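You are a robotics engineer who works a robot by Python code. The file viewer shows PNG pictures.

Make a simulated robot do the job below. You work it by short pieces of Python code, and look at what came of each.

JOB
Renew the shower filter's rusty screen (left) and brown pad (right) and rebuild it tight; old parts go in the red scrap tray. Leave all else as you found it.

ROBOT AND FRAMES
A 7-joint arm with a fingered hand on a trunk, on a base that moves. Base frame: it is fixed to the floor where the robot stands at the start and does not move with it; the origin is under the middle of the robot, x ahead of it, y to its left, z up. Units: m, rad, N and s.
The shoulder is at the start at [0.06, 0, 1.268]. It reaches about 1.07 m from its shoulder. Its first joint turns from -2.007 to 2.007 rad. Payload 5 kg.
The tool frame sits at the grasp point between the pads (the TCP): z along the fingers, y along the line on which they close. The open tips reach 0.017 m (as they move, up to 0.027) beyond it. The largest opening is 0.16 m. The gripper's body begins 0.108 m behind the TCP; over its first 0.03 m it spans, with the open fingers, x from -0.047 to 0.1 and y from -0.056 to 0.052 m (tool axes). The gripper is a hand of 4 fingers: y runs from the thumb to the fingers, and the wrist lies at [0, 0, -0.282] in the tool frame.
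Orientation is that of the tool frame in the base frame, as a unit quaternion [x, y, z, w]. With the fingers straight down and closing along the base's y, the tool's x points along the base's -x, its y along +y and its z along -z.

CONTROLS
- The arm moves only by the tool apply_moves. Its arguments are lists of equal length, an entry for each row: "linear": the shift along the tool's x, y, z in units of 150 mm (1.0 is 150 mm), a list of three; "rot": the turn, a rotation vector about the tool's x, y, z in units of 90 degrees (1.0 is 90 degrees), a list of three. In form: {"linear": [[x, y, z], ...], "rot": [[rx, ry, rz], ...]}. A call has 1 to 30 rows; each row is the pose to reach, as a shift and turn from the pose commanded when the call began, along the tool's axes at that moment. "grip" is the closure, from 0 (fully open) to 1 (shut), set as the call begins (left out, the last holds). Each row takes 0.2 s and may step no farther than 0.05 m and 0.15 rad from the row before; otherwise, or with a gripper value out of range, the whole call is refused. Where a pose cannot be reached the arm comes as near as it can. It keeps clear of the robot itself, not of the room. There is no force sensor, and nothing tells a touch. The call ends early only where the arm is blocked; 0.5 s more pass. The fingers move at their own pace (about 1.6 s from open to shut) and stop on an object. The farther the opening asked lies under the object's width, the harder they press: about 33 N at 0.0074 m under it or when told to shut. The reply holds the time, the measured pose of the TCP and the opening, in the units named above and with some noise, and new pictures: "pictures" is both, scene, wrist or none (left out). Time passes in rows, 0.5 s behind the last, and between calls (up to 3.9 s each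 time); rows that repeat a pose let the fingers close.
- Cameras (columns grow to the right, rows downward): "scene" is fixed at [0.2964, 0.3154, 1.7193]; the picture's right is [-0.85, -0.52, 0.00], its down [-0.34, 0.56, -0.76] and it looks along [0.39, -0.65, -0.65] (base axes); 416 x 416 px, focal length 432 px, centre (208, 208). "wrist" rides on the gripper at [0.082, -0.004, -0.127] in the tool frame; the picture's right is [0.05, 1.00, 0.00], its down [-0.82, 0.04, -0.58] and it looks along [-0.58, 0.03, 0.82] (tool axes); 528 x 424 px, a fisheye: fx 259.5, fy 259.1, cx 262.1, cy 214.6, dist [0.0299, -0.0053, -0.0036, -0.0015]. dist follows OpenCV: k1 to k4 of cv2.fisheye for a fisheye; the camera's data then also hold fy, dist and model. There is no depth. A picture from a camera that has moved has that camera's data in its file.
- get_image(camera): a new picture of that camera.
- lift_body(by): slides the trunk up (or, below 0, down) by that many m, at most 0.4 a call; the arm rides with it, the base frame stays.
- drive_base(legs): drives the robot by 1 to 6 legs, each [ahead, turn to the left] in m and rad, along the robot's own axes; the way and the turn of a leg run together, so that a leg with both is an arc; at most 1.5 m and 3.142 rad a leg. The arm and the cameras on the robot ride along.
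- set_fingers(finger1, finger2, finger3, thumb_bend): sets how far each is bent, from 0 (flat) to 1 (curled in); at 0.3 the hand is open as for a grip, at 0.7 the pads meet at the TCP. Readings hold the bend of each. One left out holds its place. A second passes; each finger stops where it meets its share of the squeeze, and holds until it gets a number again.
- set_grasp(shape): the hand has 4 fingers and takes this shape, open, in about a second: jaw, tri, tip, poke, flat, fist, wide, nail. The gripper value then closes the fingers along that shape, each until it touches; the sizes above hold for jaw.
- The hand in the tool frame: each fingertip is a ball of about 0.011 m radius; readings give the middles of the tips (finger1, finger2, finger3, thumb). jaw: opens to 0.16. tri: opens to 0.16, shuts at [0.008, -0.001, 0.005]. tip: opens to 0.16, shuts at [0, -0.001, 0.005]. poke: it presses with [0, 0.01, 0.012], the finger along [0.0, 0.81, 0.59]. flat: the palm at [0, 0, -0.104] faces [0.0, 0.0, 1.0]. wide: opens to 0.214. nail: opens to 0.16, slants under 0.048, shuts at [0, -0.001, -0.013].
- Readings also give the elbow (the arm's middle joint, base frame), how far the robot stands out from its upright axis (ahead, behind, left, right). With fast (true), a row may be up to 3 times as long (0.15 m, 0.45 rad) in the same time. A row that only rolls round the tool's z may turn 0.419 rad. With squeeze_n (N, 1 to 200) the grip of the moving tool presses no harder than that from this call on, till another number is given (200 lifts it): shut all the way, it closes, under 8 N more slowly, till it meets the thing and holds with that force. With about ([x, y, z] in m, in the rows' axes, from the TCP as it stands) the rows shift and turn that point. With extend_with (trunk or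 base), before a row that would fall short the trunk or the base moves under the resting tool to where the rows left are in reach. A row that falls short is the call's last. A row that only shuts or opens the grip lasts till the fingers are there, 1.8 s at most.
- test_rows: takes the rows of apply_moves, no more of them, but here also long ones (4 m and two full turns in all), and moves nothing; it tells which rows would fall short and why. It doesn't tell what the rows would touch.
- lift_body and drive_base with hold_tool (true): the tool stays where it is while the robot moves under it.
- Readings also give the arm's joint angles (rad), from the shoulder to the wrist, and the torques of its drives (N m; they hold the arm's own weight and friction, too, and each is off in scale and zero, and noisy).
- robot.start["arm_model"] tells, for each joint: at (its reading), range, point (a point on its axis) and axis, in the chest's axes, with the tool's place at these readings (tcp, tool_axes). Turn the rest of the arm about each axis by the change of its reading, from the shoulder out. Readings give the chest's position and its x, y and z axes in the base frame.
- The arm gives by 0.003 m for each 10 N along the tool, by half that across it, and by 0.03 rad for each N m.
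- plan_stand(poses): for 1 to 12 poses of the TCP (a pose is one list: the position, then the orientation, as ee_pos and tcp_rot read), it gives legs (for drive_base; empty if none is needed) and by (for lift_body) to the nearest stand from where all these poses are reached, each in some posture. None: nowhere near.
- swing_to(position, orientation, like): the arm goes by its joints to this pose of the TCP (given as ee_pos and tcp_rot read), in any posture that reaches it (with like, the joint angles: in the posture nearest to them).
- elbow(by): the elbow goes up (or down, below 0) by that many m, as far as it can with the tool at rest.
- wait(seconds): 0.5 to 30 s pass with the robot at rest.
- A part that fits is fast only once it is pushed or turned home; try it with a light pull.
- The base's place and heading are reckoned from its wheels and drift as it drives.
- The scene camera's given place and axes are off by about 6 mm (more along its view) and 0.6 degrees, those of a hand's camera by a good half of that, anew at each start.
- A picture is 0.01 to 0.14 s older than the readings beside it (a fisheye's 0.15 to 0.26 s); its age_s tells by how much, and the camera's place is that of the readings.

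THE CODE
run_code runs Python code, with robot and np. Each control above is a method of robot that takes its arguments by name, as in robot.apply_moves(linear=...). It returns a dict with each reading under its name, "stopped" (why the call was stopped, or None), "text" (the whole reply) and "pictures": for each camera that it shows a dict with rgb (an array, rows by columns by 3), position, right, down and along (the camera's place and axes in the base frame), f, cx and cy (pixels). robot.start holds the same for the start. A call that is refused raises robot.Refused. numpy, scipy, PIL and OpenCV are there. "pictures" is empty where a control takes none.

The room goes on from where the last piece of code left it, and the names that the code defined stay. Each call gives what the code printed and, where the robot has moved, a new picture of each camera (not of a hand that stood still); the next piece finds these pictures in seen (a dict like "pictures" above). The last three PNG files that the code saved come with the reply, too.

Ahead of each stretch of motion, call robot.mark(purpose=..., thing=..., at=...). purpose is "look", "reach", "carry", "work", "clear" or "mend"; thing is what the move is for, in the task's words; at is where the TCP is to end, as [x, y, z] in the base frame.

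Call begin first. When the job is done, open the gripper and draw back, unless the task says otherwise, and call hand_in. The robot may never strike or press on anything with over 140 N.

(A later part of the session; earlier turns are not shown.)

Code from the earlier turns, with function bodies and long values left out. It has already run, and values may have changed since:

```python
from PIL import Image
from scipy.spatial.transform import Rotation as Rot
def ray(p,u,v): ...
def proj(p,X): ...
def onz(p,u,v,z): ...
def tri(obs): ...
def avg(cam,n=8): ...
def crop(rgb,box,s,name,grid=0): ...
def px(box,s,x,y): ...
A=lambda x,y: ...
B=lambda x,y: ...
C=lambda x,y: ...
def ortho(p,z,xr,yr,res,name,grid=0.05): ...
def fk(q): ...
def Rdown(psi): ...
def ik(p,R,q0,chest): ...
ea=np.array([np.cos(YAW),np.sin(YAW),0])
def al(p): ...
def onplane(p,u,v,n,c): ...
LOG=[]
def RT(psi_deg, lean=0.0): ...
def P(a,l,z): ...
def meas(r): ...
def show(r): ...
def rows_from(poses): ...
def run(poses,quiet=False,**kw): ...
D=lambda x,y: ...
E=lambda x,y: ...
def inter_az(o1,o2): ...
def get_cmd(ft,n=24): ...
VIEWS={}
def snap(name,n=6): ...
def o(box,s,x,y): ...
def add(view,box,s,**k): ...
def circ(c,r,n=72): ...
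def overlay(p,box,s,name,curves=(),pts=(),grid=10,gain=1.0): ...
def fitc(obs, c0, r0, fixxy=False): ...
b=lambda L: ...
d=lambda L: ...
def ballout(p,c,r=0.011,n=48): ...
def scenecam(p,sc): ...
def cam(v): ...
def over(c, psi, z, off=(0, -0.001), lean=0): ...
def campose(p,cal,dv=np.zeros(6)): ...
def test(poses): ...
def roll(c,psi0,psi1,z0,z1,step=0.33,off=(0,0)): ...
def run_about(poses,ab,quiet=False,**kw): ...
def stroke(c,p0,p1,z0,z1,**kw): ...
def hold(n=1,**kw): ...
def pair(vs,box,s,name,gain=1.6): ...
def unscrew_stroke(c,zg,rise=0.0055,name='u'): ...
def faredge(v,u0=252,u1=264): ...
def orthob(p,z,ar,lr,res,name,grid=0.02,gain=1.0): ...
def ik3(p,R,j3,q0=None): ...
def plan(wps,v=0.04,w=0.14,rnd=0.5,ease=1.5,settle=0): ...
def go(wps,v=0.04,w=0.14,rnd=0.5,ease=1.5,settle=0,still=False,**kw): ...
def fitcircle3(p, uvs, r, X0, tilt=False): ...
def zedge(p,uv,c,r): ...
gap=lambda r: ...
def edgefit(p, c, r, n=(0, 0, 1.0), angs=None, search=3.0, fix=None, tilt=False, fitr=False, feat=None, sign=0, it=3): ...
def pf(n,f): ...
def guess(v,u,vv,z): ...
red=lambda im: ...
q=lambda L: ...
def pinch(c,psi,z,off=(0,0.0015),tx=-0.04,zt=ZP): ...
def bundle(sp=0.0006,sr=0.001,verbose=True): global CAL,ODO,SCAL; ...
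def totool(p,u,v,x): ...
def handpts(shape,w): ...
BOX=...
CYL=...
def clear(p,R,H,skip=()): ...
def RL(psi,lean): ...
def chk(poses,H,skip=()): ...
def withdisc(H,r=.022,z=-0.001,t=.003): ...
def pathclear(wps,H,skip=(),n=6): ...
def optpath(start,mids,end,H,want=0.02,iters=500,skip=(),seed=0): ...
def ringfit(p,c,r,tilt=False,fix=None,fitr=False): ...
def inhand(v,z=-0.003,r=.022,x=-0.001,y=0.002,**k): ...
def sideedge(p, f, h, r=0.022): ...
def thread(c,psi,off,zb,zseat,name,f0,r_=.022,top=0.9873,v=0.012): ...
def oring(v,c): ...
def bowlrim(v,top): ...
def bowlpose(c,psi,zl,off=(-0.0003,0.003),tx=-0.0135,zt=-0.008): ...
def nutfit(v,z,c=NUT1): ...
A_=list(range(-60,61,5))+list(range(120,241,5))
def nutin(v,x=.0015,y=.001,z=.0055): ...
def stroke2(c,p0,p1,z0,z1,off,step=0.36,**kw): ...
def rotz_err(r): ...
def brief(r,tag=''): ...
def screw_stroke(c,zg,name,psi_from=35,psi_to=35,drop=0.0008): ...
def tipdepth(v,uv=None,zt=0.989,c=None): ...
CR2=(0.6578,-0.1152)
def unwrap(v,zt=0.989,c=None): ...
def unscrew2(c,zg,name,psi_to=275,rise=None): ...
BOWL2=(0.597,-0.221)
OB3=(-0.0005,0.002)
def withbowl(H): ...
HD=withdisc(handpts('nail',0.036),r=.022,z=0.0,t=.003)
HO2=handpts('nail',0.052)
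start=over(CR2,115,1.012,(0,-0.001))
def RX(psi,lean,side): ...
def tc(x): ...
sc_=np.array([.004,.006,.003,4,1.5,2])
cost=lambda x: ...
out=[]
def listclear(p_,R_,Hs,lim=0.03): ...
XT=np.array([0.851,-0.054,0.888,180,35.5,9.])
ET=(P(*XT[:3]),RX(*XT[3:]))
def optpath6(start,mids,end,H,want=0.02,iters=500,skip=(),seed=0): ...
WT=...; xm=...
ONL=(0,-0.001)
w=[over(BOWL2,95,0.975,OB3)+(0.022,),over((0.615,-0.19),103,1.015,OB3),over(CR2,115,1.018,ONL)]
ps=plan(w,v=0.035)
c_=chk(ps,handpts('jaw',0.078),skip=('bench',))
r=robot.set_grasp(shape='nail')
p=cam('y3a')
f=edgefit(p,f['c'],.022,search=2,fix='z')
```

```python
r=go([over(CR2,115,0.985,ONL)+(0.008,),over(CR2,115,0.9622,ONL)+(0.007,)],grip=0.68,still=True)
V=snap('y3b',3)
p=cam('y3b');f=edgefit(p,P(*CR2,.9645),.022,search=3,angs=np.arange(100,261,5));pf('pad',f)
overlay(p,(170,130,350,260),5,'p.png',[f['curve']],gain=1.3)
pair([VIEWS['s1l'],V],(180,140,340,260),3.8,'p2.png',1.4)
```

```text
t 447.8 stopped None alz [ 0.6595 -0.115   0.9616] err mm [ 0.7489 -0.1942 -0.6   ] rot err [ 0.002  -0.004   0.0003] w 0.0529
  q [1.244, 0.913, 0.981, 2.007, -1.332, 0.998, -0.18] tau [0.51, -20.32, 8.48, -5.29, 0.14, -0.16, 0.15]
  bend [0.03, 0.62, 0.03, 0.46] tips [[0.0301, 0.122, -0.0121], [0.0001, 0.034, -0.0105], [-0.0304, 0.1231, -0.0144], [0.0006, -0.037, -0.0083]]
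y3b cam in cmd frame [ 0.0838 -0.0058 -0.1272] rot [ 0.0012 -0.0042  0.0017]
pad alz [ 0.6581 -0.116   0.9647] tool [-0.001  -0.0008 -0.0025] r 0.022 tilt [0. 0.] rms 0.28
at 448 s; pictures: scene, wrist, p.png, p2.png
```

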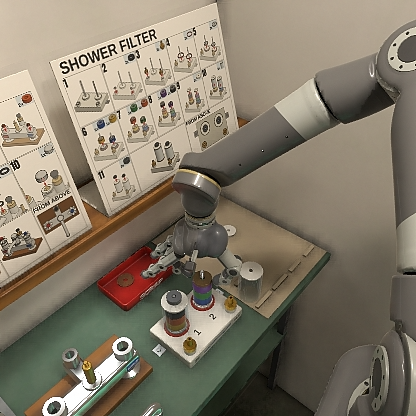

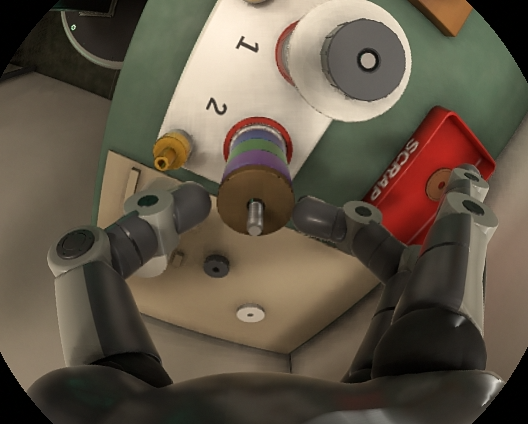

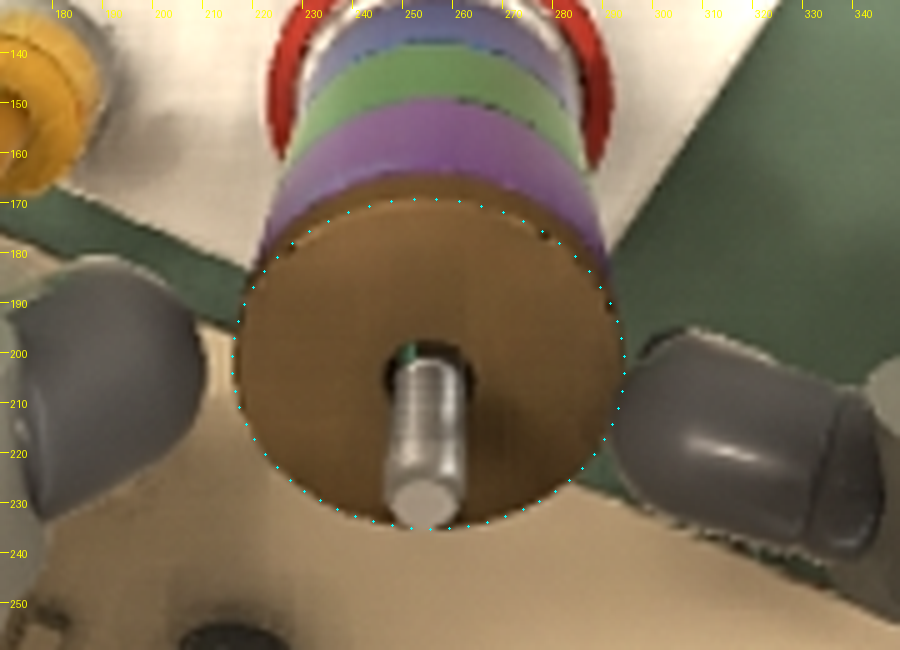

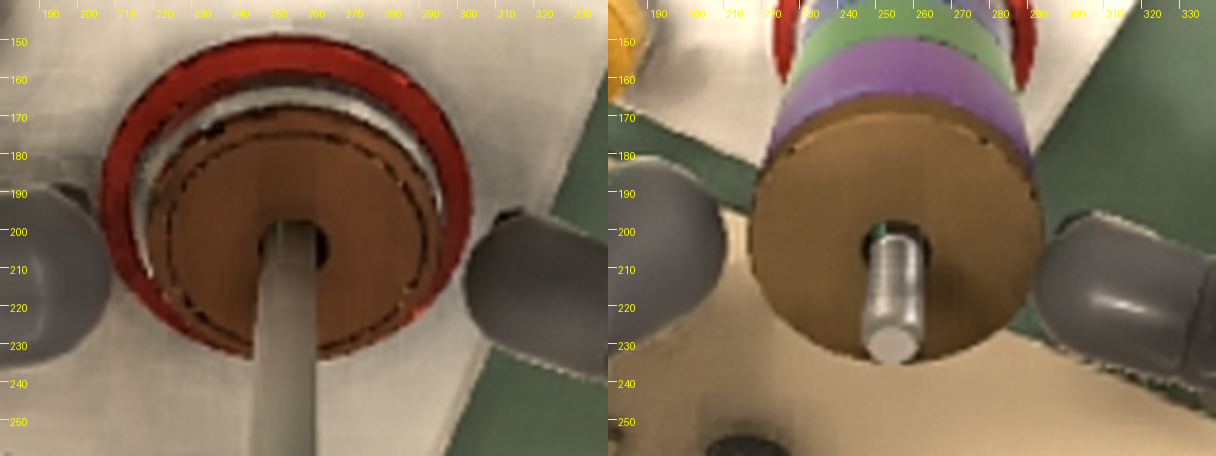

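```python
r=hold(2,grip=0.83,squeeze_n=8)
V=snap('y3c',3)
robot.mark(purpose='carry',thing='brown pad',at=ET[0].tolist())
r=go([over(CR2,115,0.975,ONL)+(0.005,)])
V=snap('y3d',3)
pair([VIEWS['y3c'],V],(180,120,340,260),3.8,'p2.png',1.4)
```

```text
t 449.7 stopped None alz [ 0.6595 -0.115   0.9618] err mm [ 0.7489 -0.1942 -0.4   ] rot err [ 0.002  -0.004   0.0003] w 0.0339
  q [1.244, 0.913, 0.981, 2.007, -1.332, 0.998, -0.18] tau [0.22, -20.28, 8.34, -4.9, 0.17, -0.12, 0.09]
  bend [0.15, 0.67, 0.14, 0.51] tips [[0.03, 0.1087, -0.0031], [0.0005, 0.0266, -0.0124], [-0.0295, 0.111, -0.004], [-0.0002, -0.0302, -0.0126]]
y3c cam in cmd frame [ 0.0839 -0.0058 -0.1274] rot [ 0.0011 -0.0042  0.0016]
t 451.1 stopped None alz [ 0.6584 -0.115   0.9749] err mm [-0.3534 -0.2652 -0.1   ] rot err [ 0.002  -0.004   0.0003] w 0.0339
  q [1.257, 0.89, 1.002, 2.011, -1.307, 1.014, -0.202] tau [0.41, -19.97, 8.75, -5.05, 0.08, 0.0, 0.1]
  bend [0.26, 0.67, 0.27, 0.51] tips [[0.0297, 0.0954, 0.0041], [0.0005, 0.0266, -0.0124], [-0.0298, 0.0948, 0.0041], [-0.0002, -0.0302, -0.0126]]
y3d cam in cmd frame [ 0.0831 -0.004  -0.127 ] rot [ 0.002  -0.0053  0.0035]
at 451 s; pictures: scene, wrist, p2.png
```

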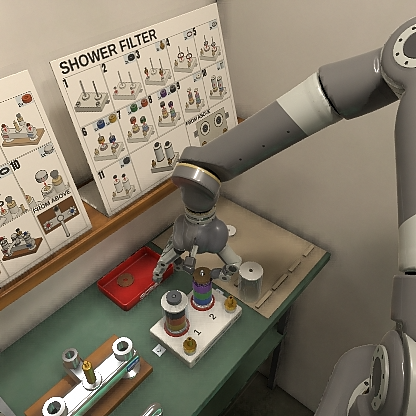

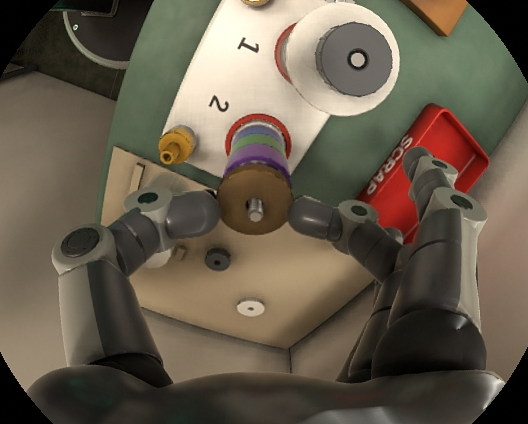

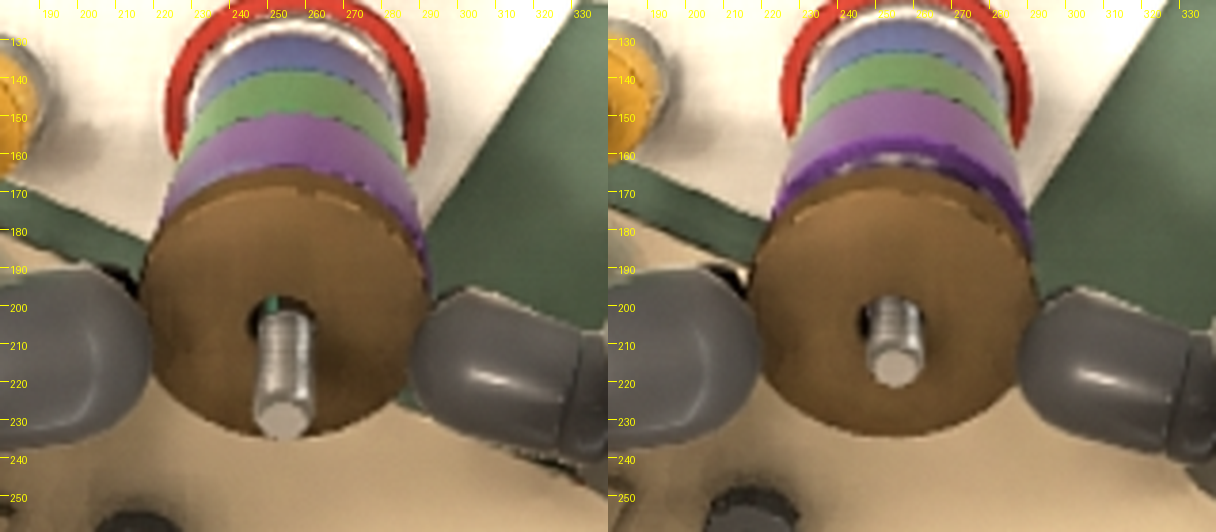

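```python
w=[over(CR2,115,1.0,ONL)+(0.009,),over(CR2,115,1.013,ONL)+(0.015,)]+[tuple(x) for x in WT[:-1]]+[ET+(0.014,)]
ps=plan(w,v=0.03,w=0.13,rnd=0.3,settle=1)
for i,(p_,R_) in enumerate(ps): print(i,al(p_),clear(p_,R_,HD))
chk(ps[4:],HD);test(ps)
```

```text
0 [ 0.6587 -0.1148  0.9781] (-0.003, 'rod2', 'part')
1 [ 0.6587 -0.1148  0.9858] (-0.003, 'rod2', 'part')
2 [ 0.6587 -0.1148  0.9944] (0.0024, 'rod2', 'part')
3 [ 0.6587 -0.1148  1.005 ] (0.013, 'rod2', 'part')
4 [ 0.6639 -0.1143  1.0128] (0.0209, 'rod2', 'part')
5 [ 0.6752 -0.1132  1.0127] (0.0189, 'rod2', 'part')
6 [ 0.6866 -0.1121  1.0124] (0.0186, 'rod2', 'part')
7 [ 0.6978 -0.1106  1.0116] (0.0184, 'shelf', 'outer')
8 [ 0.7064 -0.1053  1.0048] (0.0199, 'rod2', 'thumb')
9 [ 0.7144 -0.099   0.9968] (0.0183, 'rod2', 'thumb')
10 [ 0.7225 -0.0928  0.9887] (0.0196, 'col2', 'thumb')
11 [ 0.7326 -0.0867  0.9806] (0.0191, 'col2', 'thumb')
12 [ 0.7572 -0.0817  0.9723] (0.0359, 'rod2', 'thumb')
13 [ 0.7842 -0.0769  0.9639] (0.0207, 'nut1', 'cam')
14 [ 0.8113 -0.0721  0.9556] (0.0146, 'nut1', 'cam')
15 [ 0.8383 -0.0673  0.9472] (0.0151, 'col2', 'cam')
16 [ 0.8549 -0.0634  0.9371] (0.0169, 'col2', 'cam')
17 [ 0.8542 -0.0608  0.9241] (0.0166, 'col2', 'cam')
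18 [ 0.8531 -0.0584  0.911 ] (0.0175, 'bowl1', 'cam')
19 [ 0.852  -0.056   0.8987] (0.0146, 'bowl1', 'cam')
20 [ 0.8513 -0.0545  0.8909] (0.0129, 'bowl1', 'cam')
21 [ 0.851 -0.054  0.888] (0.0123, 'bowl1', 'cam')
rows 18 min clearances [(0.0019, 'rod2', 'part', 0), (0.0123, 'bowl1', 'cam', 17), (0.0129, 'bowl1', 'cam', 16), (0.0141, 'bowl1', 'cam', 11)]
every row is in reach
at 451 s; pictures: scene, wrist
```

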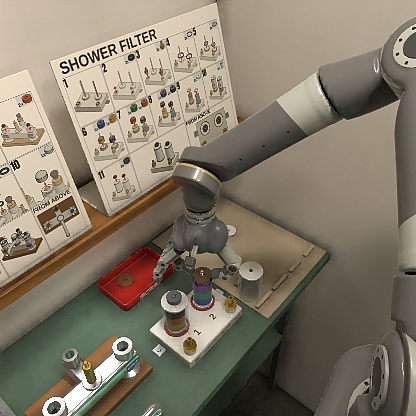

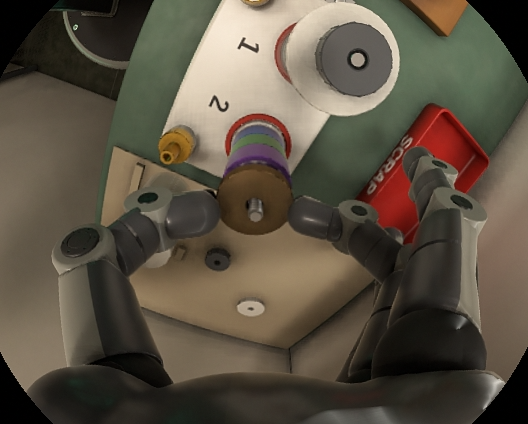

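```python
r=run(ps)
V=snap('y3e',3)
S_=avg('scene',4);crop(S_['rgb'],(90,200,250,350),5,'p.png')
```

```text
t 456.0 stopped None alz [ 0.8505 -0.0534  0.8884] err mm [-0.4542  0.5668  0.4   ] rot err [-0.0012 -0.0027  0.0038] w 0.0338
  q [1.065, 1.187, 0.82, 1.862, -2.389, 0.387, -0.058] tau [0.26, -24.02, 10.06, -3.97, -0.09, -0.47, 0.07]
  bend [0.26, 0.67, 0.27, 0.51] tips [[0.0297, 0.0954, 0.0041], [0.0005, 0.0266, -0.0124], [-0.0298, 0.0948, 0.0041], [-0.0002, -0.0302, -0.0126]]
y3e cam in cmd frame [ 0.0837 -0.003  -0.128 ] rot [-0.0024 -0.0017  0.0036]
at 456 s; pictures: scene, wrist, p.png
```

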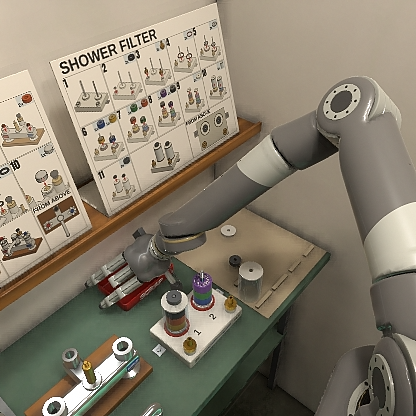

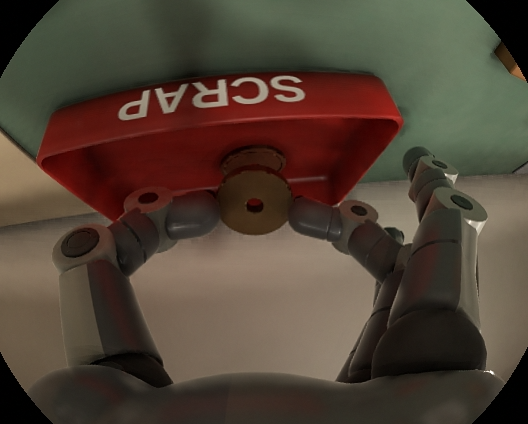

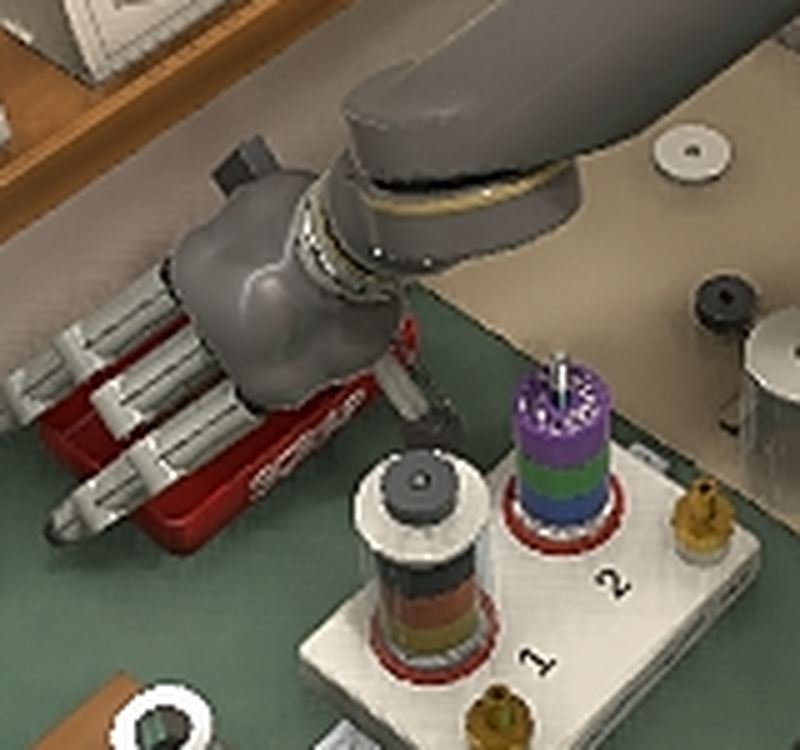

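```python
robot.mark(purpose='clear',thing='brown pad',at=P(0.80,-0.08,0.965).tolist())
r=hold(1,grip=0.66,squeeze_n=200)
V=snap('y3f',3)
obs=[];ims=[]
for v in['y3a','y3b','x1','v0','t17_35','t18_110','v7b','b2d','m3']:
    p=cam(v)
    try:
        angs=None if v!='m3' else np.arange(-100,30,6)
        f=edgefit(p,P(.7727,-.362,.861),.022,search=4,fix='z',angs=angs);pf(v,f);obs.append((v,f))
        u,vv=proj(p,f['c']);bx=(int(u)-25,int(vv)-25,int(u)+25,int(vv)+25)
        overlay(p,bx,5,'t.png',[f['curve'][::3]],gain=1.0,grid=0);ims.append(Image.open('t.png').copy())
    except Exception as e: print(v,e)
im=Image.new('RGB',(250*5,500));[im.paste(x,(250*(i%5),250*(i//5))) for i,x in enumerate(ims)];im.save('p.png')
X,e=tri([(cam(v),*proj(cam(v),f['c'])) for v,f in obs]);print(al(X),np.round(e,4))
```

```text
t 457.5 stopped None alz [ 0.8506 -0.0534  0.8881] err mm [-0.3554  0.5822  0.1   ] rot err [-0.0012 -0.0027  0.0038] w 0.0546
  q [1.065, 1.187, 0.82, 1.862, -2.389, 0.386, -0.058] tau [0.23, -24.97, 10.2, -3.7, -0.24, -0.31, 0.16]
  bend [0.01, 0.59, 0.03, 0.42] tips [[0.0302, 0.1239, -0.0147], [0.0004, 0.0372, -0.0074], [-0.0301, 0.1241, -0.0139], [0.0002, -0.0413, -0.0089]]
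y3f cam in cmd frame [ 0.0836 -0.0031 -0.1278] rot [-0.0027 -0.0016  0.0033]
y3a alz [ 0.7733 -0.3632  0.861 ] tool [-0.2732 -0.0008  0.1573] r 0.022 tilt [0. 0.] rms 0.19
y3b alz [ 0.7734 -0.3624  0.861 ] tool [-0.273  -0.0003  0.1015] r 0.022 tilt [0. 0.] rms 0.18
x1 alz [ 0.7711 -0.3614  0.861 ] tool [-0.2551  0.0923  0.1023] r 0.022 tilt [0. 0.] rms 0.15
v0 alz [ 0.7713 -0.3613  0.861 ] tool [-0.0479  0.2684  0.13  ] r 0.022 tilt [0. 0.] rms 0.16
t17_35 alz [ 0.7697 -0.3647  0.861 ] tool [-0.1043  0.3437  0.1297] r 0.022 tilt [0. 0.] rms 0.16
t18_110 alz [ 0.7686 -0.3675  0.861 ] tool [-0.3597 -0.0119  0.1296] r 0.022 tilt [0. 0.] rms 0.17
v7b alz [ 0.7779 -0.3626  0.861 ] tool [-0.1201 -0.2455  0.1387] r 0.022 tilt [0. 0.] rms 0.22
b2d alz [ 0.7743 -0.3658  0.861 ] tool [-0.3551  0.0555  0.1919] r 0.022 tilt [0. 0.] rms 0.15
m3 alz [ 0.7735 -0.3619  0.861 ] tool [-0.0888  0.0304  0.0488] r 0.022 tilt [0. 0.] rms 0.22
[ 0.7712 -0.3605  0.8635] [0.0008 0.0014 0.0017 0.0014 0.002  0.0047 0.0043 0.002  0.0018]
at 457 s; pictures: scene, wrist, t.png, p.png
```

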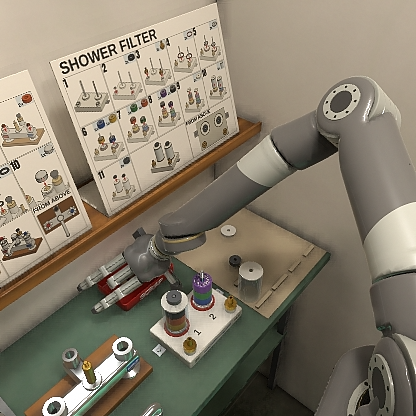

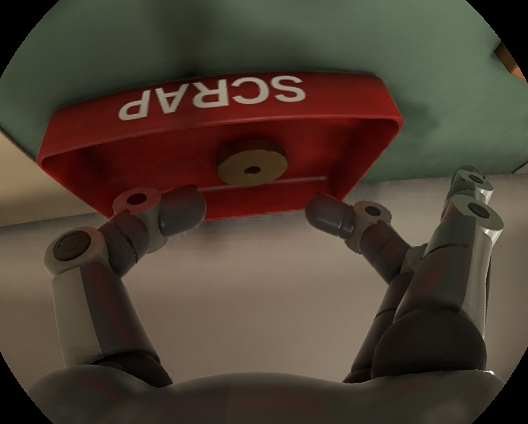

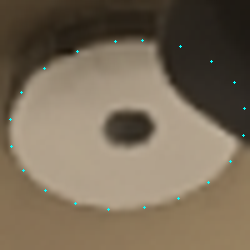

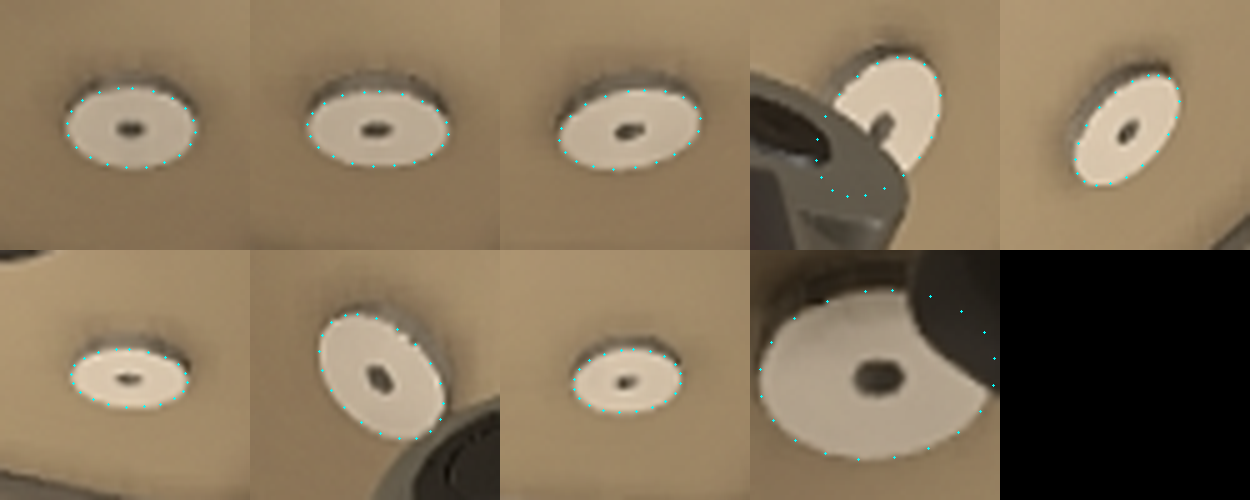

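```python
PAD=(0.7722,-0.3613)
def padpose(c,psi,z,lean=18,side=2.0,off=(0,-0.001,-0.001)):
    R=RT(psi,lean)@Rot.from_rotvec([np.radians(side)*SG,0,0]).as_matrix()
    return P(c[0],c[1],z)-R@np.array(off),R
SG=1
R_=padpose(PAD,180,.86)[1]
if (R_@np.array([0,.1,0]))[2]<0: SG=-1
p_,R_=padpose(PAD,180,0.860)
print(SG,al(p_),al(R_[:,2]),al(R_[:,1]),al(R_[:,0]))
listclear(p_,R_,[HO2])
for q_ in[(0.03,.124,-.0147),(-.03,.124,-.0147),(0.03,.095,.004),(-.03,.095,.004),(0,.035,-.01),(0,-.037,-.0127)]: print(q_,al(p_+R_@np.array(q_)))
EP=padpose(PAD,180,0.895)
st=(P(*xm[2][:3]),RX(*xm[2][3:]))
WP,xp=optpath6(st,[(.80,-.085,.985,180,34,8),(.775,-.19,.985,180,25,3),(.772,-.31,.94,180,20,2)],EP,HO2,want=0.02,iters=1000)
```

```text
-1 [ 0.7725 -0.3603  0.8591] [ 0.3088  0.0349 -0.9505] [-0.0108  0.9994  0.0332] [-0.9511 -0.     -0.309 ]
(0.0147, 'shelf', 'wrist')
(0.0226, 'wall', 'thumb')
(-0.011, 'bench', 'outer')
(0.0227, 'nutmat', 'outer')
(0.03, 0.124, -0.0147) [ 0.7381 -0.2369  0.8679]
(-0.03, 0.124, -0.0147) [ 0.7952 -0.2369  0.8864]
(0.03, 0.095, 0.004) [ 0.7442 -0.2652  0.8492]
(-0.03, 0.095, 0.004) [ 0.8012 -0.2652  0.8677]
(0, 0.035, -0.01) [ 0.769  -0.3256  0.8697]
(0, -0.037, -0.0127) [ 0.769  -0.3977  0.8699]
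[[  0.753  -0.066   0.981 174.221  38.198   7.329]
 [  0.761  -0.187   0.947 177.357  29.937   5.726]
 [  0.766  -0.284   0.917 179.203  23.601   4.192]] [0.0146 0.0132 0.0152 0.02   0.0297 0.0334 0.0252 0.023  0.0238 0.0246 0.0278 0.0294 0.0267 0.0274 0.0298 0.0316 0.0337 0.0364 0.0384 0.0365 0.031
 0.0256 0.0201 0.0146]
at 457 s; pictures: none, as the robot has not moved
```

```python
LP=dict(lean=18,side=3.3)
w=[st+(0.016,)]+[tuple(x) for x in WP[:-1]]+[padpose(PAD,180,0.90,**LP),padpose(PAD,180,0.880,**LP)+(0.010,)]
ps=plan(w,v=0.04,w=0.13,rnd=0.3,settle=1);ps.append(ps[-1])
c_=chk(ps,HO2,skip=('bench',));test(ps);assert c_>0.011
robot.mark(purpose='reach',thing='new white pad',at=padpose(PAD,180,0.859,**LP)[0].tolist())
r=run(ps,grip=0.685)
V=snap('z1',3)
p=cam('z1');f=edgefit(p,P(*PAD,.862),.022,search=6,sign=-1);f=edgefit(p,f['c'],.022,search=2,sign=-1);pf('pad',f)
overlay(p,(170,110,350,260),5,'p.png',[f['curve'],circ(f['c']-[0,0,.006],.022)],gain=1.3)
```

```text
rows 19 min clearances [(0.0129, 'bowl1', 'cam', 0), (0.0137, 'col2', 'cam', 4), (0.0142, 'rod2', 'cam', 5), (0.0145, 'shelf', 'wrist', 15)]
every row is in reach
t 461.6 stopped None alz [ 0.7724 -0.3614  0.8788] err mm [-0.1389 -1.1528 -0.3053] rot err [-0.0014  0.0004  0.0003] w 0.0503
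  q [0.756, 1.065, -0.143, 1.391, -2.271, -0.679, 0.511] tau [0.44, -31.28, -2.02, -8.94, 0.56, 0.12, 0.06]
  bend [0.02, 0.61, 0.02, 0.45] tips [[0.0302, 0.1241, -0.0151], [0.0, 0.0363, -0.0102], [-0.0299, 0.1234, -0.0127], [0.0, -0.0388, -0.0117]]
z1 cam in cmd frame [ 0.0822 -0.0042 -0.127 ] rot [ 0.0006 -0.0012  0.    ]
pad alz [ 0.7718 -0.3615  0.8614] tool [ 0.0062 -0.0022  0.0166] r 0.022 tilt [0. 0.] rms 0.33
at 462 s; pictures: scene, wrist, p.png
```

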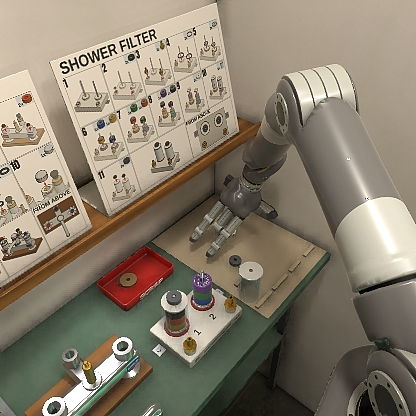

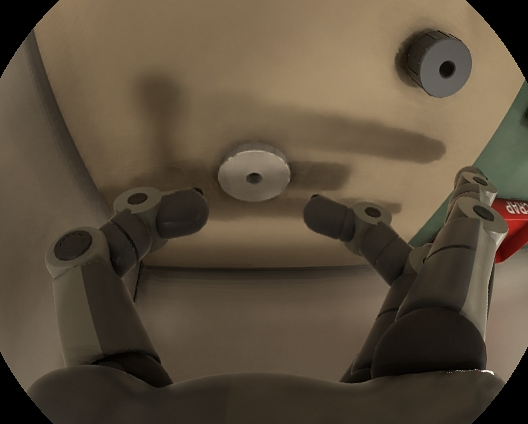

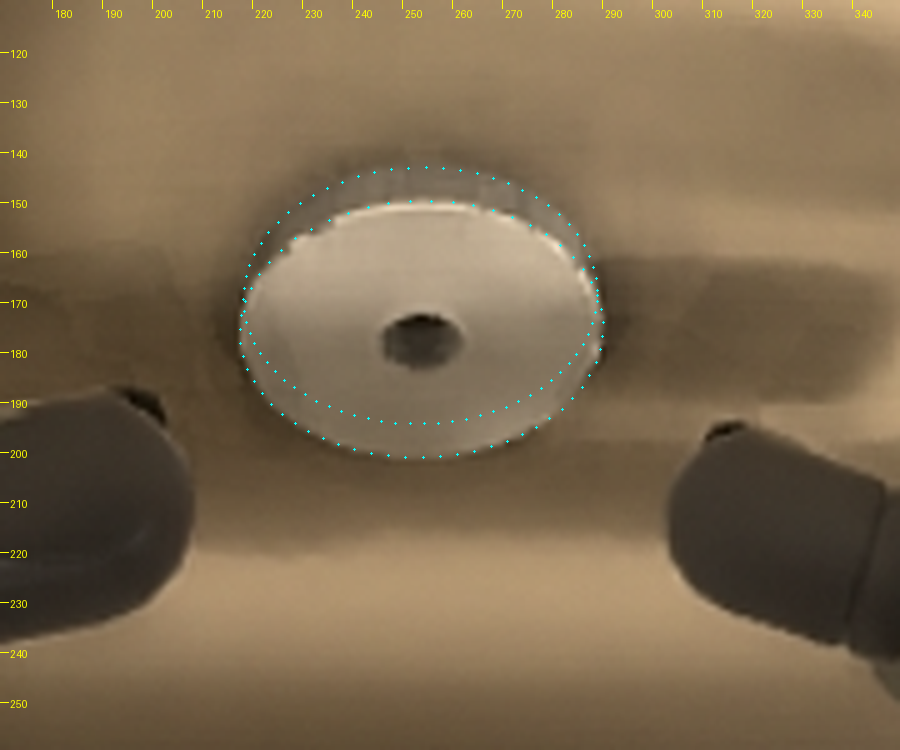

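```python
PAD=(0.7720,-0.3612)
r=go([padpose(PAD,180,0.866,**LP)+(0.007,),padpose(PAD,180,0.8595,**LP)+(0.003,)],still=True)
V=snap('z2',3)
p=cam('z2');f=edgefit(p,P(*PAD,.8614),.022,search=4,sign=-1,angs=A_);pf('pad',f)
overlay(p,(170,130,350,260),5,'p.png',[f['curve'],circ(f['c']-[0,0,.006],.022)],gain=1.5)
crop(V['rgb']*1.5,(400,130,528,260),6,'p2.png')
```

```text
t 463.0 stopped None alz [ 0.7732 -0.3593  0.8574] err mm [ 0.9534  0.8097 -1.2053] rot err [-0.0014  0.0004  0.0003] w 0.0503
  q [0.759, 1.103, -0.138, 1.375, -2.258, -0.654, 0.483] tau [-0.57, -31.09, -2.3, -8.03, 0.42, 0.11, 0.1]
  bend [0.02, 0.61, 0.02, 0.45] tips [[0.0302, 0.1241, -0.0151], [0.0, 0.0363, -0.0102], [-0.0299, 0.1234, -0.0127], [0.0001, -0.0366, -0.0119]]
z2 cam in cmd frame [ 0.0828 -0.0047 -0.1284] rot [ 0.     -0.0008 -0.0004]
pad alz [ 0.772  -0.3621  0.8614] tool [-0.0007 -0.0018 -0.0026] r 0.022 tilt [0. 0.] rms 0.31
at 463 s; pictures: scene, wrist, p.png, p2.png
```

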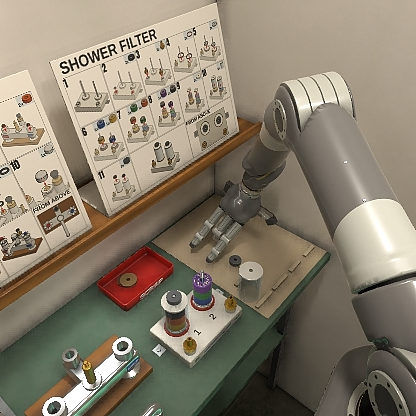

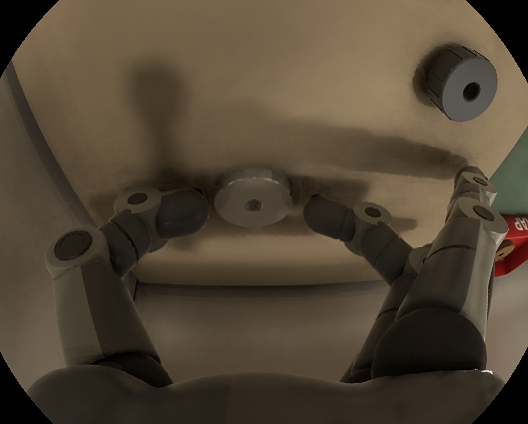

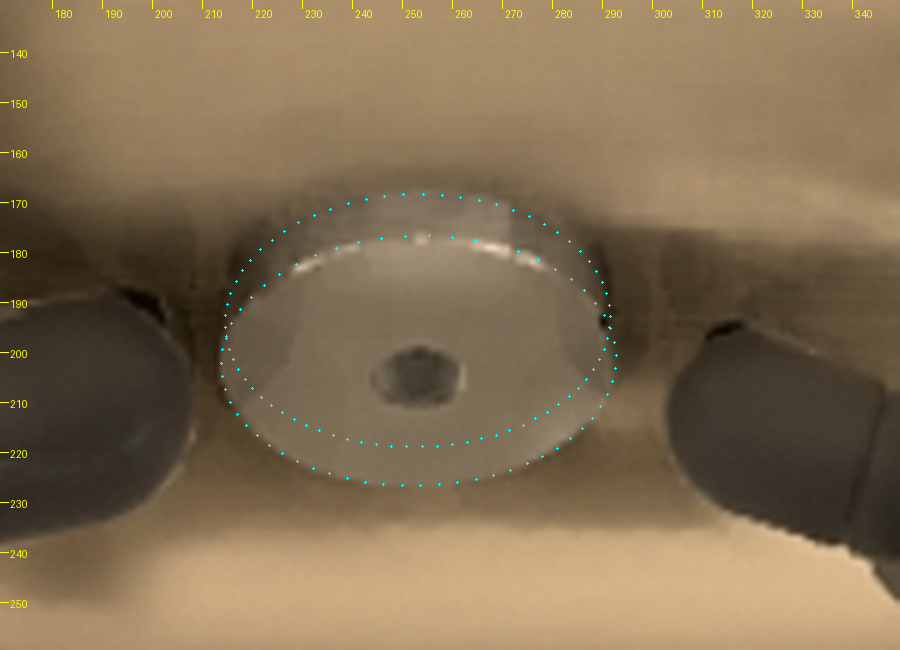

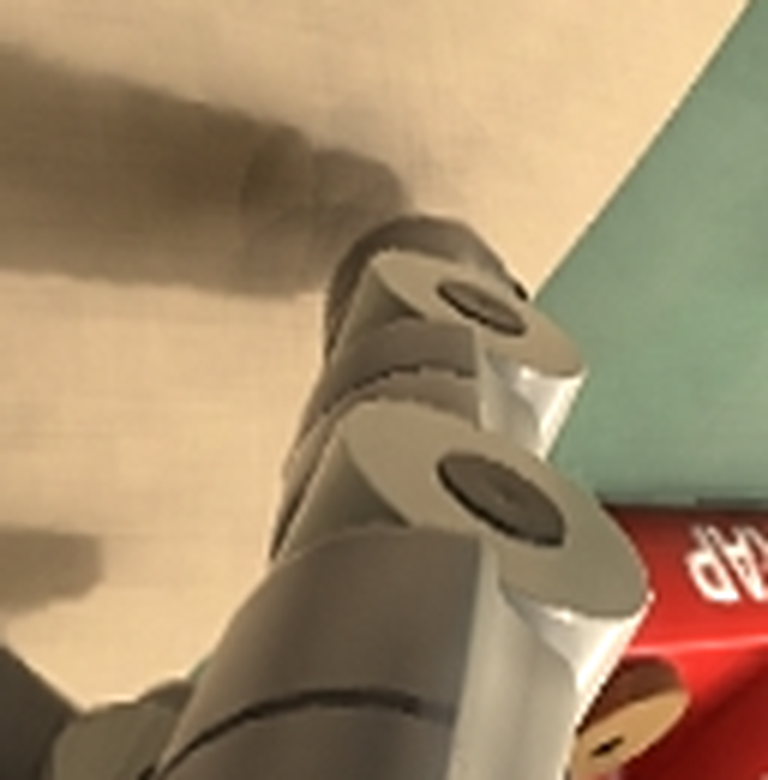

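```python
r=hold(2,grip=0.83,squeeze_n=8)
V=snap('z3',2)
robot.mark(purpose='carry',thing='new white pad',at=over(CR2,115,0.962,ONL)[0].tolist())
r=go([padpose(PAD,180,0.890,**LP)+(0.008,)],still=True)
V=snap('z4',3)
p=cam('z4');f=edgefit(p,p['tp']+p['tR']@np.array([-.0007,-.001,-.0026]),.022,search=5,sign=-1,angs=A_,tilt=True);pf('pad',f)
overlay(p,(170,130,350,260),5,'p.png',[f['curve'],circ(f['c']-[0,0,.006],.022)],gain=1.5)
pair([VIEWS['z2'],VIEWS['z3'],V],(190,150,320,250),3,'p2.png',1.6)
```

```text
t 464.9 stopped None alz [ 0.7717 -0.3588  0.8576] err mm [-0.5533  1.384  -1.0053] rot err [-0.0073  0.0008  0.0012] w 0.0325
  q [0.761, 1.103, -0.138, 1.372, -2.257, -0.665, 0.489] tau [1.11, -30.17, -3.18, -9.04, 0.36, 0.59, -0.05]
  bend [0.12, 0.67, 0.14, 0.5] tips [[0.0305, 0.1139, -0.0058], [0.0001, 0.0261, -0.0112], [-0.0295, 0.1083, -0.0021], [-0.0004, -0.031, -0.0139]]
z3 cam in cmd frame [ 0.082  -0.0033 -0.1283] rot [-0.0072  0.0017  0.0014]
t 466.5 stopped None alz [ 0.7718 -0.3608  0.8885] err mm [-0.4422 -0.6229 -0.6053] rot err [-0.0014  0.0004  0.0003] w 0.0324
  q [0.744, 1.044, -0.159, 1.405, -2.255, -0.693, 0.511] tau [-0.21, -30.04, -2.34, -9.46, 0.47, 0.02, 0.15]
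  bend [0.27, 0.67, 0.26, 0.5] tips [[0.0297, 0.0951, 0.0036], [0.0001, 0.0261, -0.0112], [-0.0297, 0.0956, 0.0044], [-0.0004, -0.031, -0.0139]]
z4 cam in cmd frame [ 0.0833 -0.0033 -0.1273] rot [-0.0002 -0.0013 -0.0013]
pad alz [ 0.7679 -0.3619  0.8964] tool [ 0.0018 -0.0014 -0.0083] r 0.022 tilt [-0.0045 -0.0219] rms 0.23
at 467 s; pictures: scene, wrist, p.png, p2.png
```

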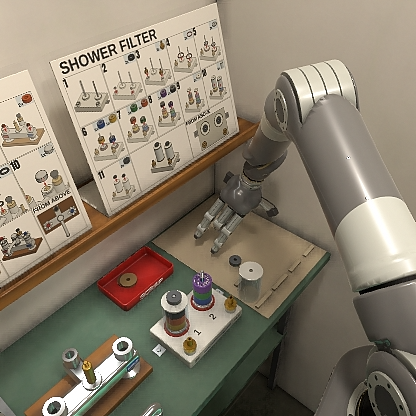

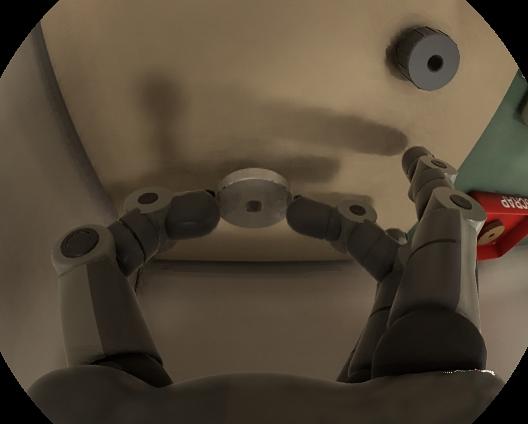

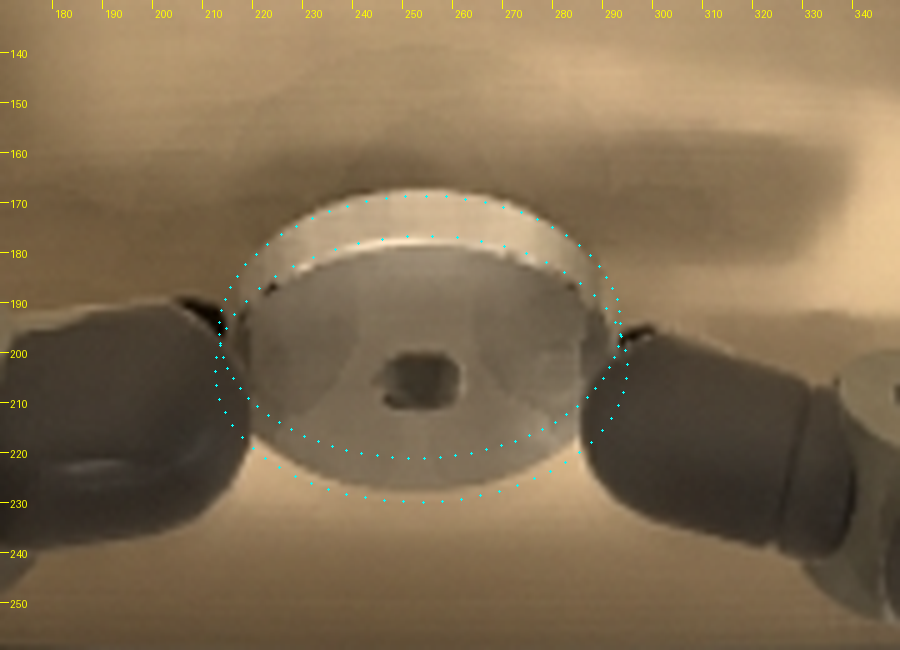

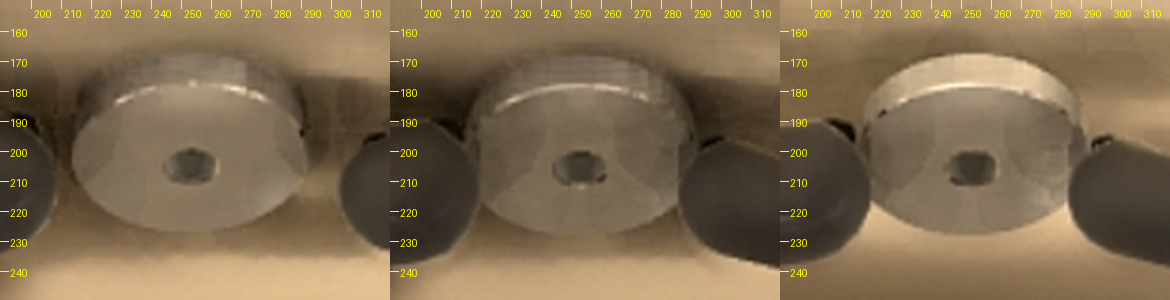

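```python
p=cam('z4');A2=list(range(-50,51,5))+list(range(135,226,5))
f=edgefit(p,p['tp']+p['tR']@np.array([-.001,-.0012,-.003]),.022,search=1.8,angs=A2,tilt=True);pf('pad',f)
f=edgefit(p,p['tp']+p['tR']@np.array([-.001,-.0012,-.003]),.022,search=1.8,angs=A2,fix='z',tilt=True);pf('pad',f)
OPD=(-0.001,-0.0012,-0.003)
def pp(c,psi,z): return padpose(c,psi,z,off=OPD,**LP)   # z = height of the pad's top
HP=withdisc(handpts('nail',0.036),r=.022,z=0.0,t=.006)
w=[pp((0.76,-0.345),177,0.93),pp((0.72,-0.27),155,1.0),pp((0.675,-0.16),125,1.025),pp((0.659,-0.118),116,1.02),pp(CR2,115,1.003)+(0.009,)]
ps=plan(w,v=0.035,w=0.13,settle=1);ps.append(ps[-1])
for i,(p_,R_) in enumerate(ps): print(i,al(p_),clear(p_,R_,HP))
lin,rot=rows_from(ps);t=robot.test_rows(linear=lin,rot=rot);print(t['text'])
listclear(*pp(CR2,115,0.9645),[HP,HO2])
```

```text
pad alz [ 0.7728 -0.3617  0.8922] tool [-0.0015 -0.0015 -0.0028] r 0.022 tilt [0.0019 0.0033] rms 0.4
pad alz [ 0.7727 -0.3617  0.8922] tool [-0.0015 -0.0015 -0.0029] r 0.022 tilt [0.0019 0.0041] rms 0.39
0 [ 0.7683 -0.3548  0.9012] (0.0189, 'shelf', 'wrist')
1 [ 0.7597 -0.3419  0.9249] (0.0243, 'shelf', 'bump')
2 [ 0.7481 -0.321   0.948 ] (0.0105, 'shelf', 'bump')
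3 [ 0.736  -0.298   0.9695] (0.0169, 'shelf', 'bump')
4 [ 0.7239 -0.2746  0.9897] (0.0209, 'shelf', 'body')
5 [ 0.7128 -0.2495  1.001 ] (0.0276, 'shelf', 'outer')
6 [ 0.7021 -0.2232  1.0073] (0.0276, 'shelf', 'outer')
7 [ 0.6914 -0.1969  1.0133] (0.0263, 'shelf', 'outer')
8 [ 0.6807 -0.1703  1.0188] (0.0256, 'shelf', 'outer')
9 [ 0.6695 -0.1417  1.0194] (0.0213, 'rod2', 'part')
10 [ 0.6612 -0.1201  1.0144] (0.0152, 'rod2', 'part')
11 [ 0.6595 -0.1158  1.0072] (0.0106, 'rod2', 'part')
12 [ 0.6592 -0.1149  1.002 ] (0.007, 'rod2', 'part')
13 [ 0.659  -0.1146  0.9999] (0.0049, 'rod2', 'part')
14 [ 0.659  -0.1146  0.9999] (0.0049, 'rod2', 'part')
every row is in reach
fingertips at the last pose, as now bent (base frame): [[0.717, -0.161, 0.992], [0.657, -0.204, 1.012], [0.734, -0.215, 1.011], [0.602, -0.22, 1.011]]
(0.0285, 'bowl1', 'outer')
(0.0246, 'nut1', 'outer')
(-0.006, 'rod2', 'part')
(-0.006, 'col2', 'part')
at 467 s; pictures: scene, wrist
```

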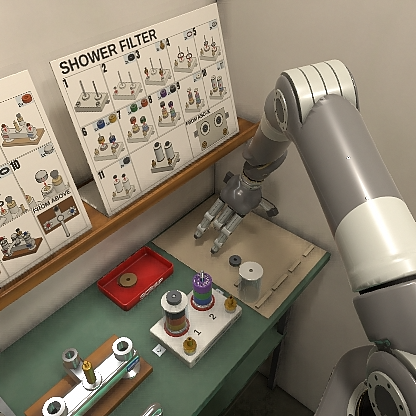

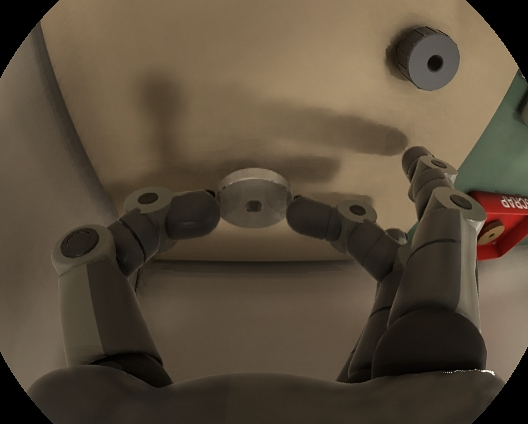

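```python
OPD=(-0.0014,-0.0014,-0.003)
w=[pp((0.745,-0.345),177,0.925),pp((0.708,-0.27),155,1.0),pp((0.672,-0.16),125,1.025),pp((0.659,-0.118),116,1.02),pp(CR2,115,1.003)+(0.009,)]
ps=plan(w,v=0.035,w=0.13,settle=1);ps.append(ps[-1])
chk(ps[:-4],HP);test(ps)
r=run(ps)
V=snap('z5',3)
p=cam('z5')
f=edgefit(p,p['tp']+p['tR']@np.array(OPD),.022,search=1.8,angs=A2,tilt=True);pf('pad',f)
g=oring('z5',CR2)
h=edgefit(p,P(*CR2,.9585),.022,search=4,angs=np.arange(-60,61,5),fix='z');pf('purple top',h)
overlay(p,(180,70,340,250),5,'p.png',[f['curve'],g['curve'],h['curve']],pts=[P(*CR2,.9885),P(*CR2,.9585)],gain=1.2)
```

```text
rows 11 min clearances [(0.0152, 'rod2', 'part', 10), (0.019, 'shelf', 'wrist', 0), (0.0216, 'rod2', 'part', 9), (0.0245, 'shelf', 'bump', 2)]
every row is in reach
t 469.8 stopped None alz [ 0.6587 -0.114   0.9997] err mm [-0.3486  0.1684 -0.0956] rot err [0.0002 0.0004 0.003 ] w 0.0323
  q [-0.407, 0.63, -0.841, 2.218, -2.297, -0.375, 1.974] tau [-0.49, -17.35, -7.02, -6.22, 0.16, 0.49, 0.11]
  bend [0.27, 0.67, 0.27, 0.5] tips [[0.0299, 0.0948, 0.0056], [0.0001, 0.0261, -0.0112], [-0.0301, 0.0945, 0.0037], [-0.0004, -0.031, -0.0139]]
z5 cam in cmd frame [ 0.084  -0.0051 -0.1275] rot [ 0.0034 -0.0017  0.0026]
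pad alz [ 0.6585 -0.1178  1.0004] tool [-0.0034 -0.0018  0.0004] r 0.022 tilt [-0.0138 -0.0723] rms 0.35
z5 oring alz [ 0.6592 -0.1168  0.881 ] tool [ 0.0341 -0.0073  0.1136] r 0.0295 tilt [0. 0.] rms 0.24
purple top alz [ 0.6589 -0.1159  0.9585] tool [ 0.0111 -0.0029  0.0397] r 0.022 tilt [0. 0.] rms 0.62
at 470 s; pictures: scene, wrist, p.png
```

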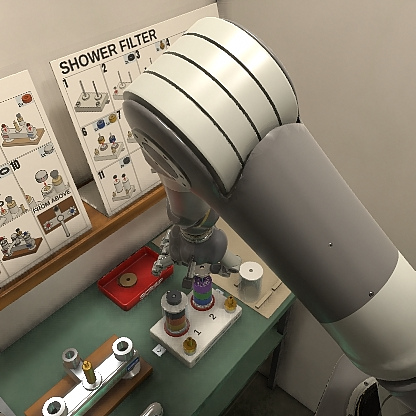

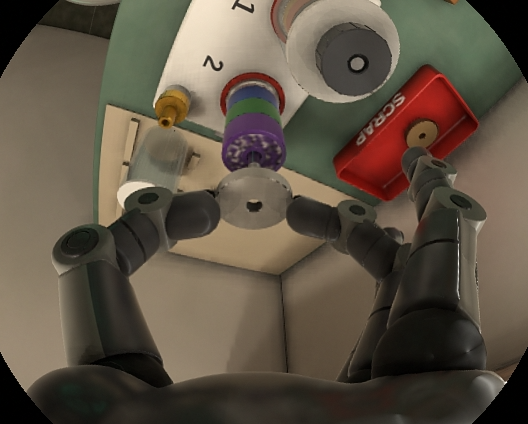

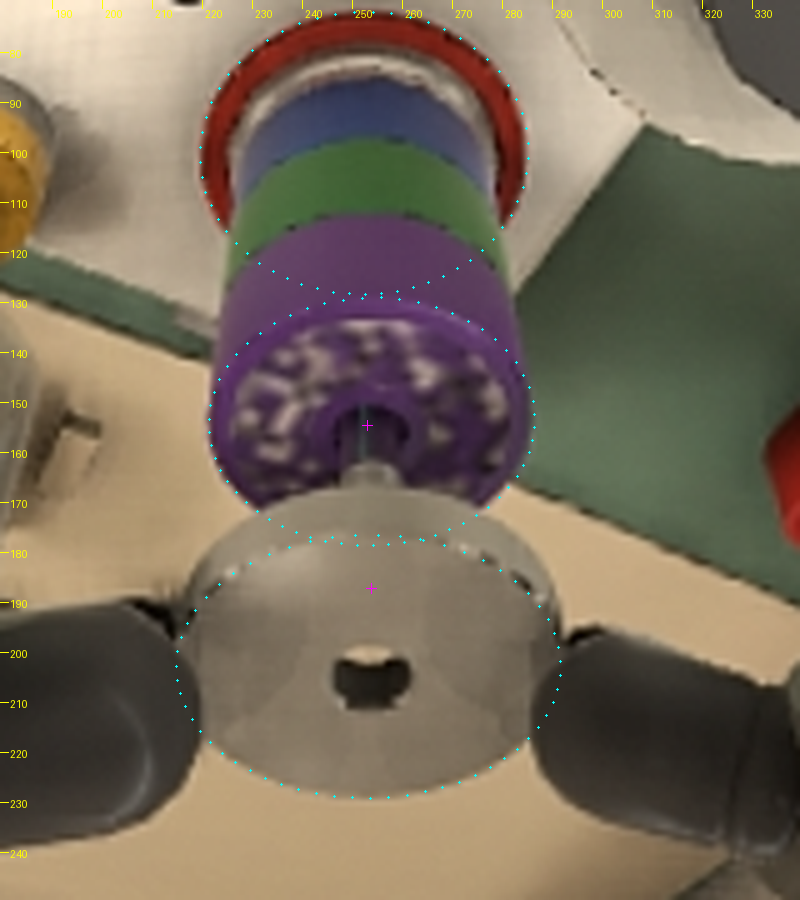

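```python
print(r['elbow'])
c_pad=p['tp']+p['tR']@np.array(OPD);print('pad',al(c_pad),proj(p,c_pad))
f=edgefit(p,c_pad,.022,search=2.5,angs=A2,tilt=True,fix='z');pf('pad fixz',f)
for z in(.957,.9585,.960):
    h=edgefit(p,P(*CR2,z),.022,search=4,angs=list(range(-100,-60,4))+list(range(60,101,4))+list(range(-40,41,8)),fix='z');pf('purple',h)
for z in(.9585,): print('hole',al(onz(p,253.8,156.3,z)))
crop(p['rgb']*1.3,(225,135,285,220),10,'p.png',5)
```

```text
[0.4392, 0.0726, 1.5664]
pad [ 0.6575 -0.1151  1.003 ] [253.8929 206.0913]
pad fixz alz [ 0.6572 -0.1149  1.003 ] tool [-0.0011 -0.0016 -0.0031] r 0.022 tilt [-0.0115 -0.0428] rms 0.48
purple alz [ 0.6589 -0.1166  0.957 ] tool [ 0.0109 -0.0033  0.0413] r 0.022 tilt [0. 0.] rms 0.41
purple alz [ 0.6584 -0.1158  0.9585] tool [ 0.0113 -0.0033  0.0396] r 0.022 tilt [0. 0.] rms 0.41
purple alz [ 0.6579 -0.115   0.96  ] tool [ 0.0117 -0.0033  0.0379] r 0.022 tilt [0. 0.] rms 0.58
hole [ 0.6589 -0.1163  0.9585]
at 470 s; pictures: p.png
```

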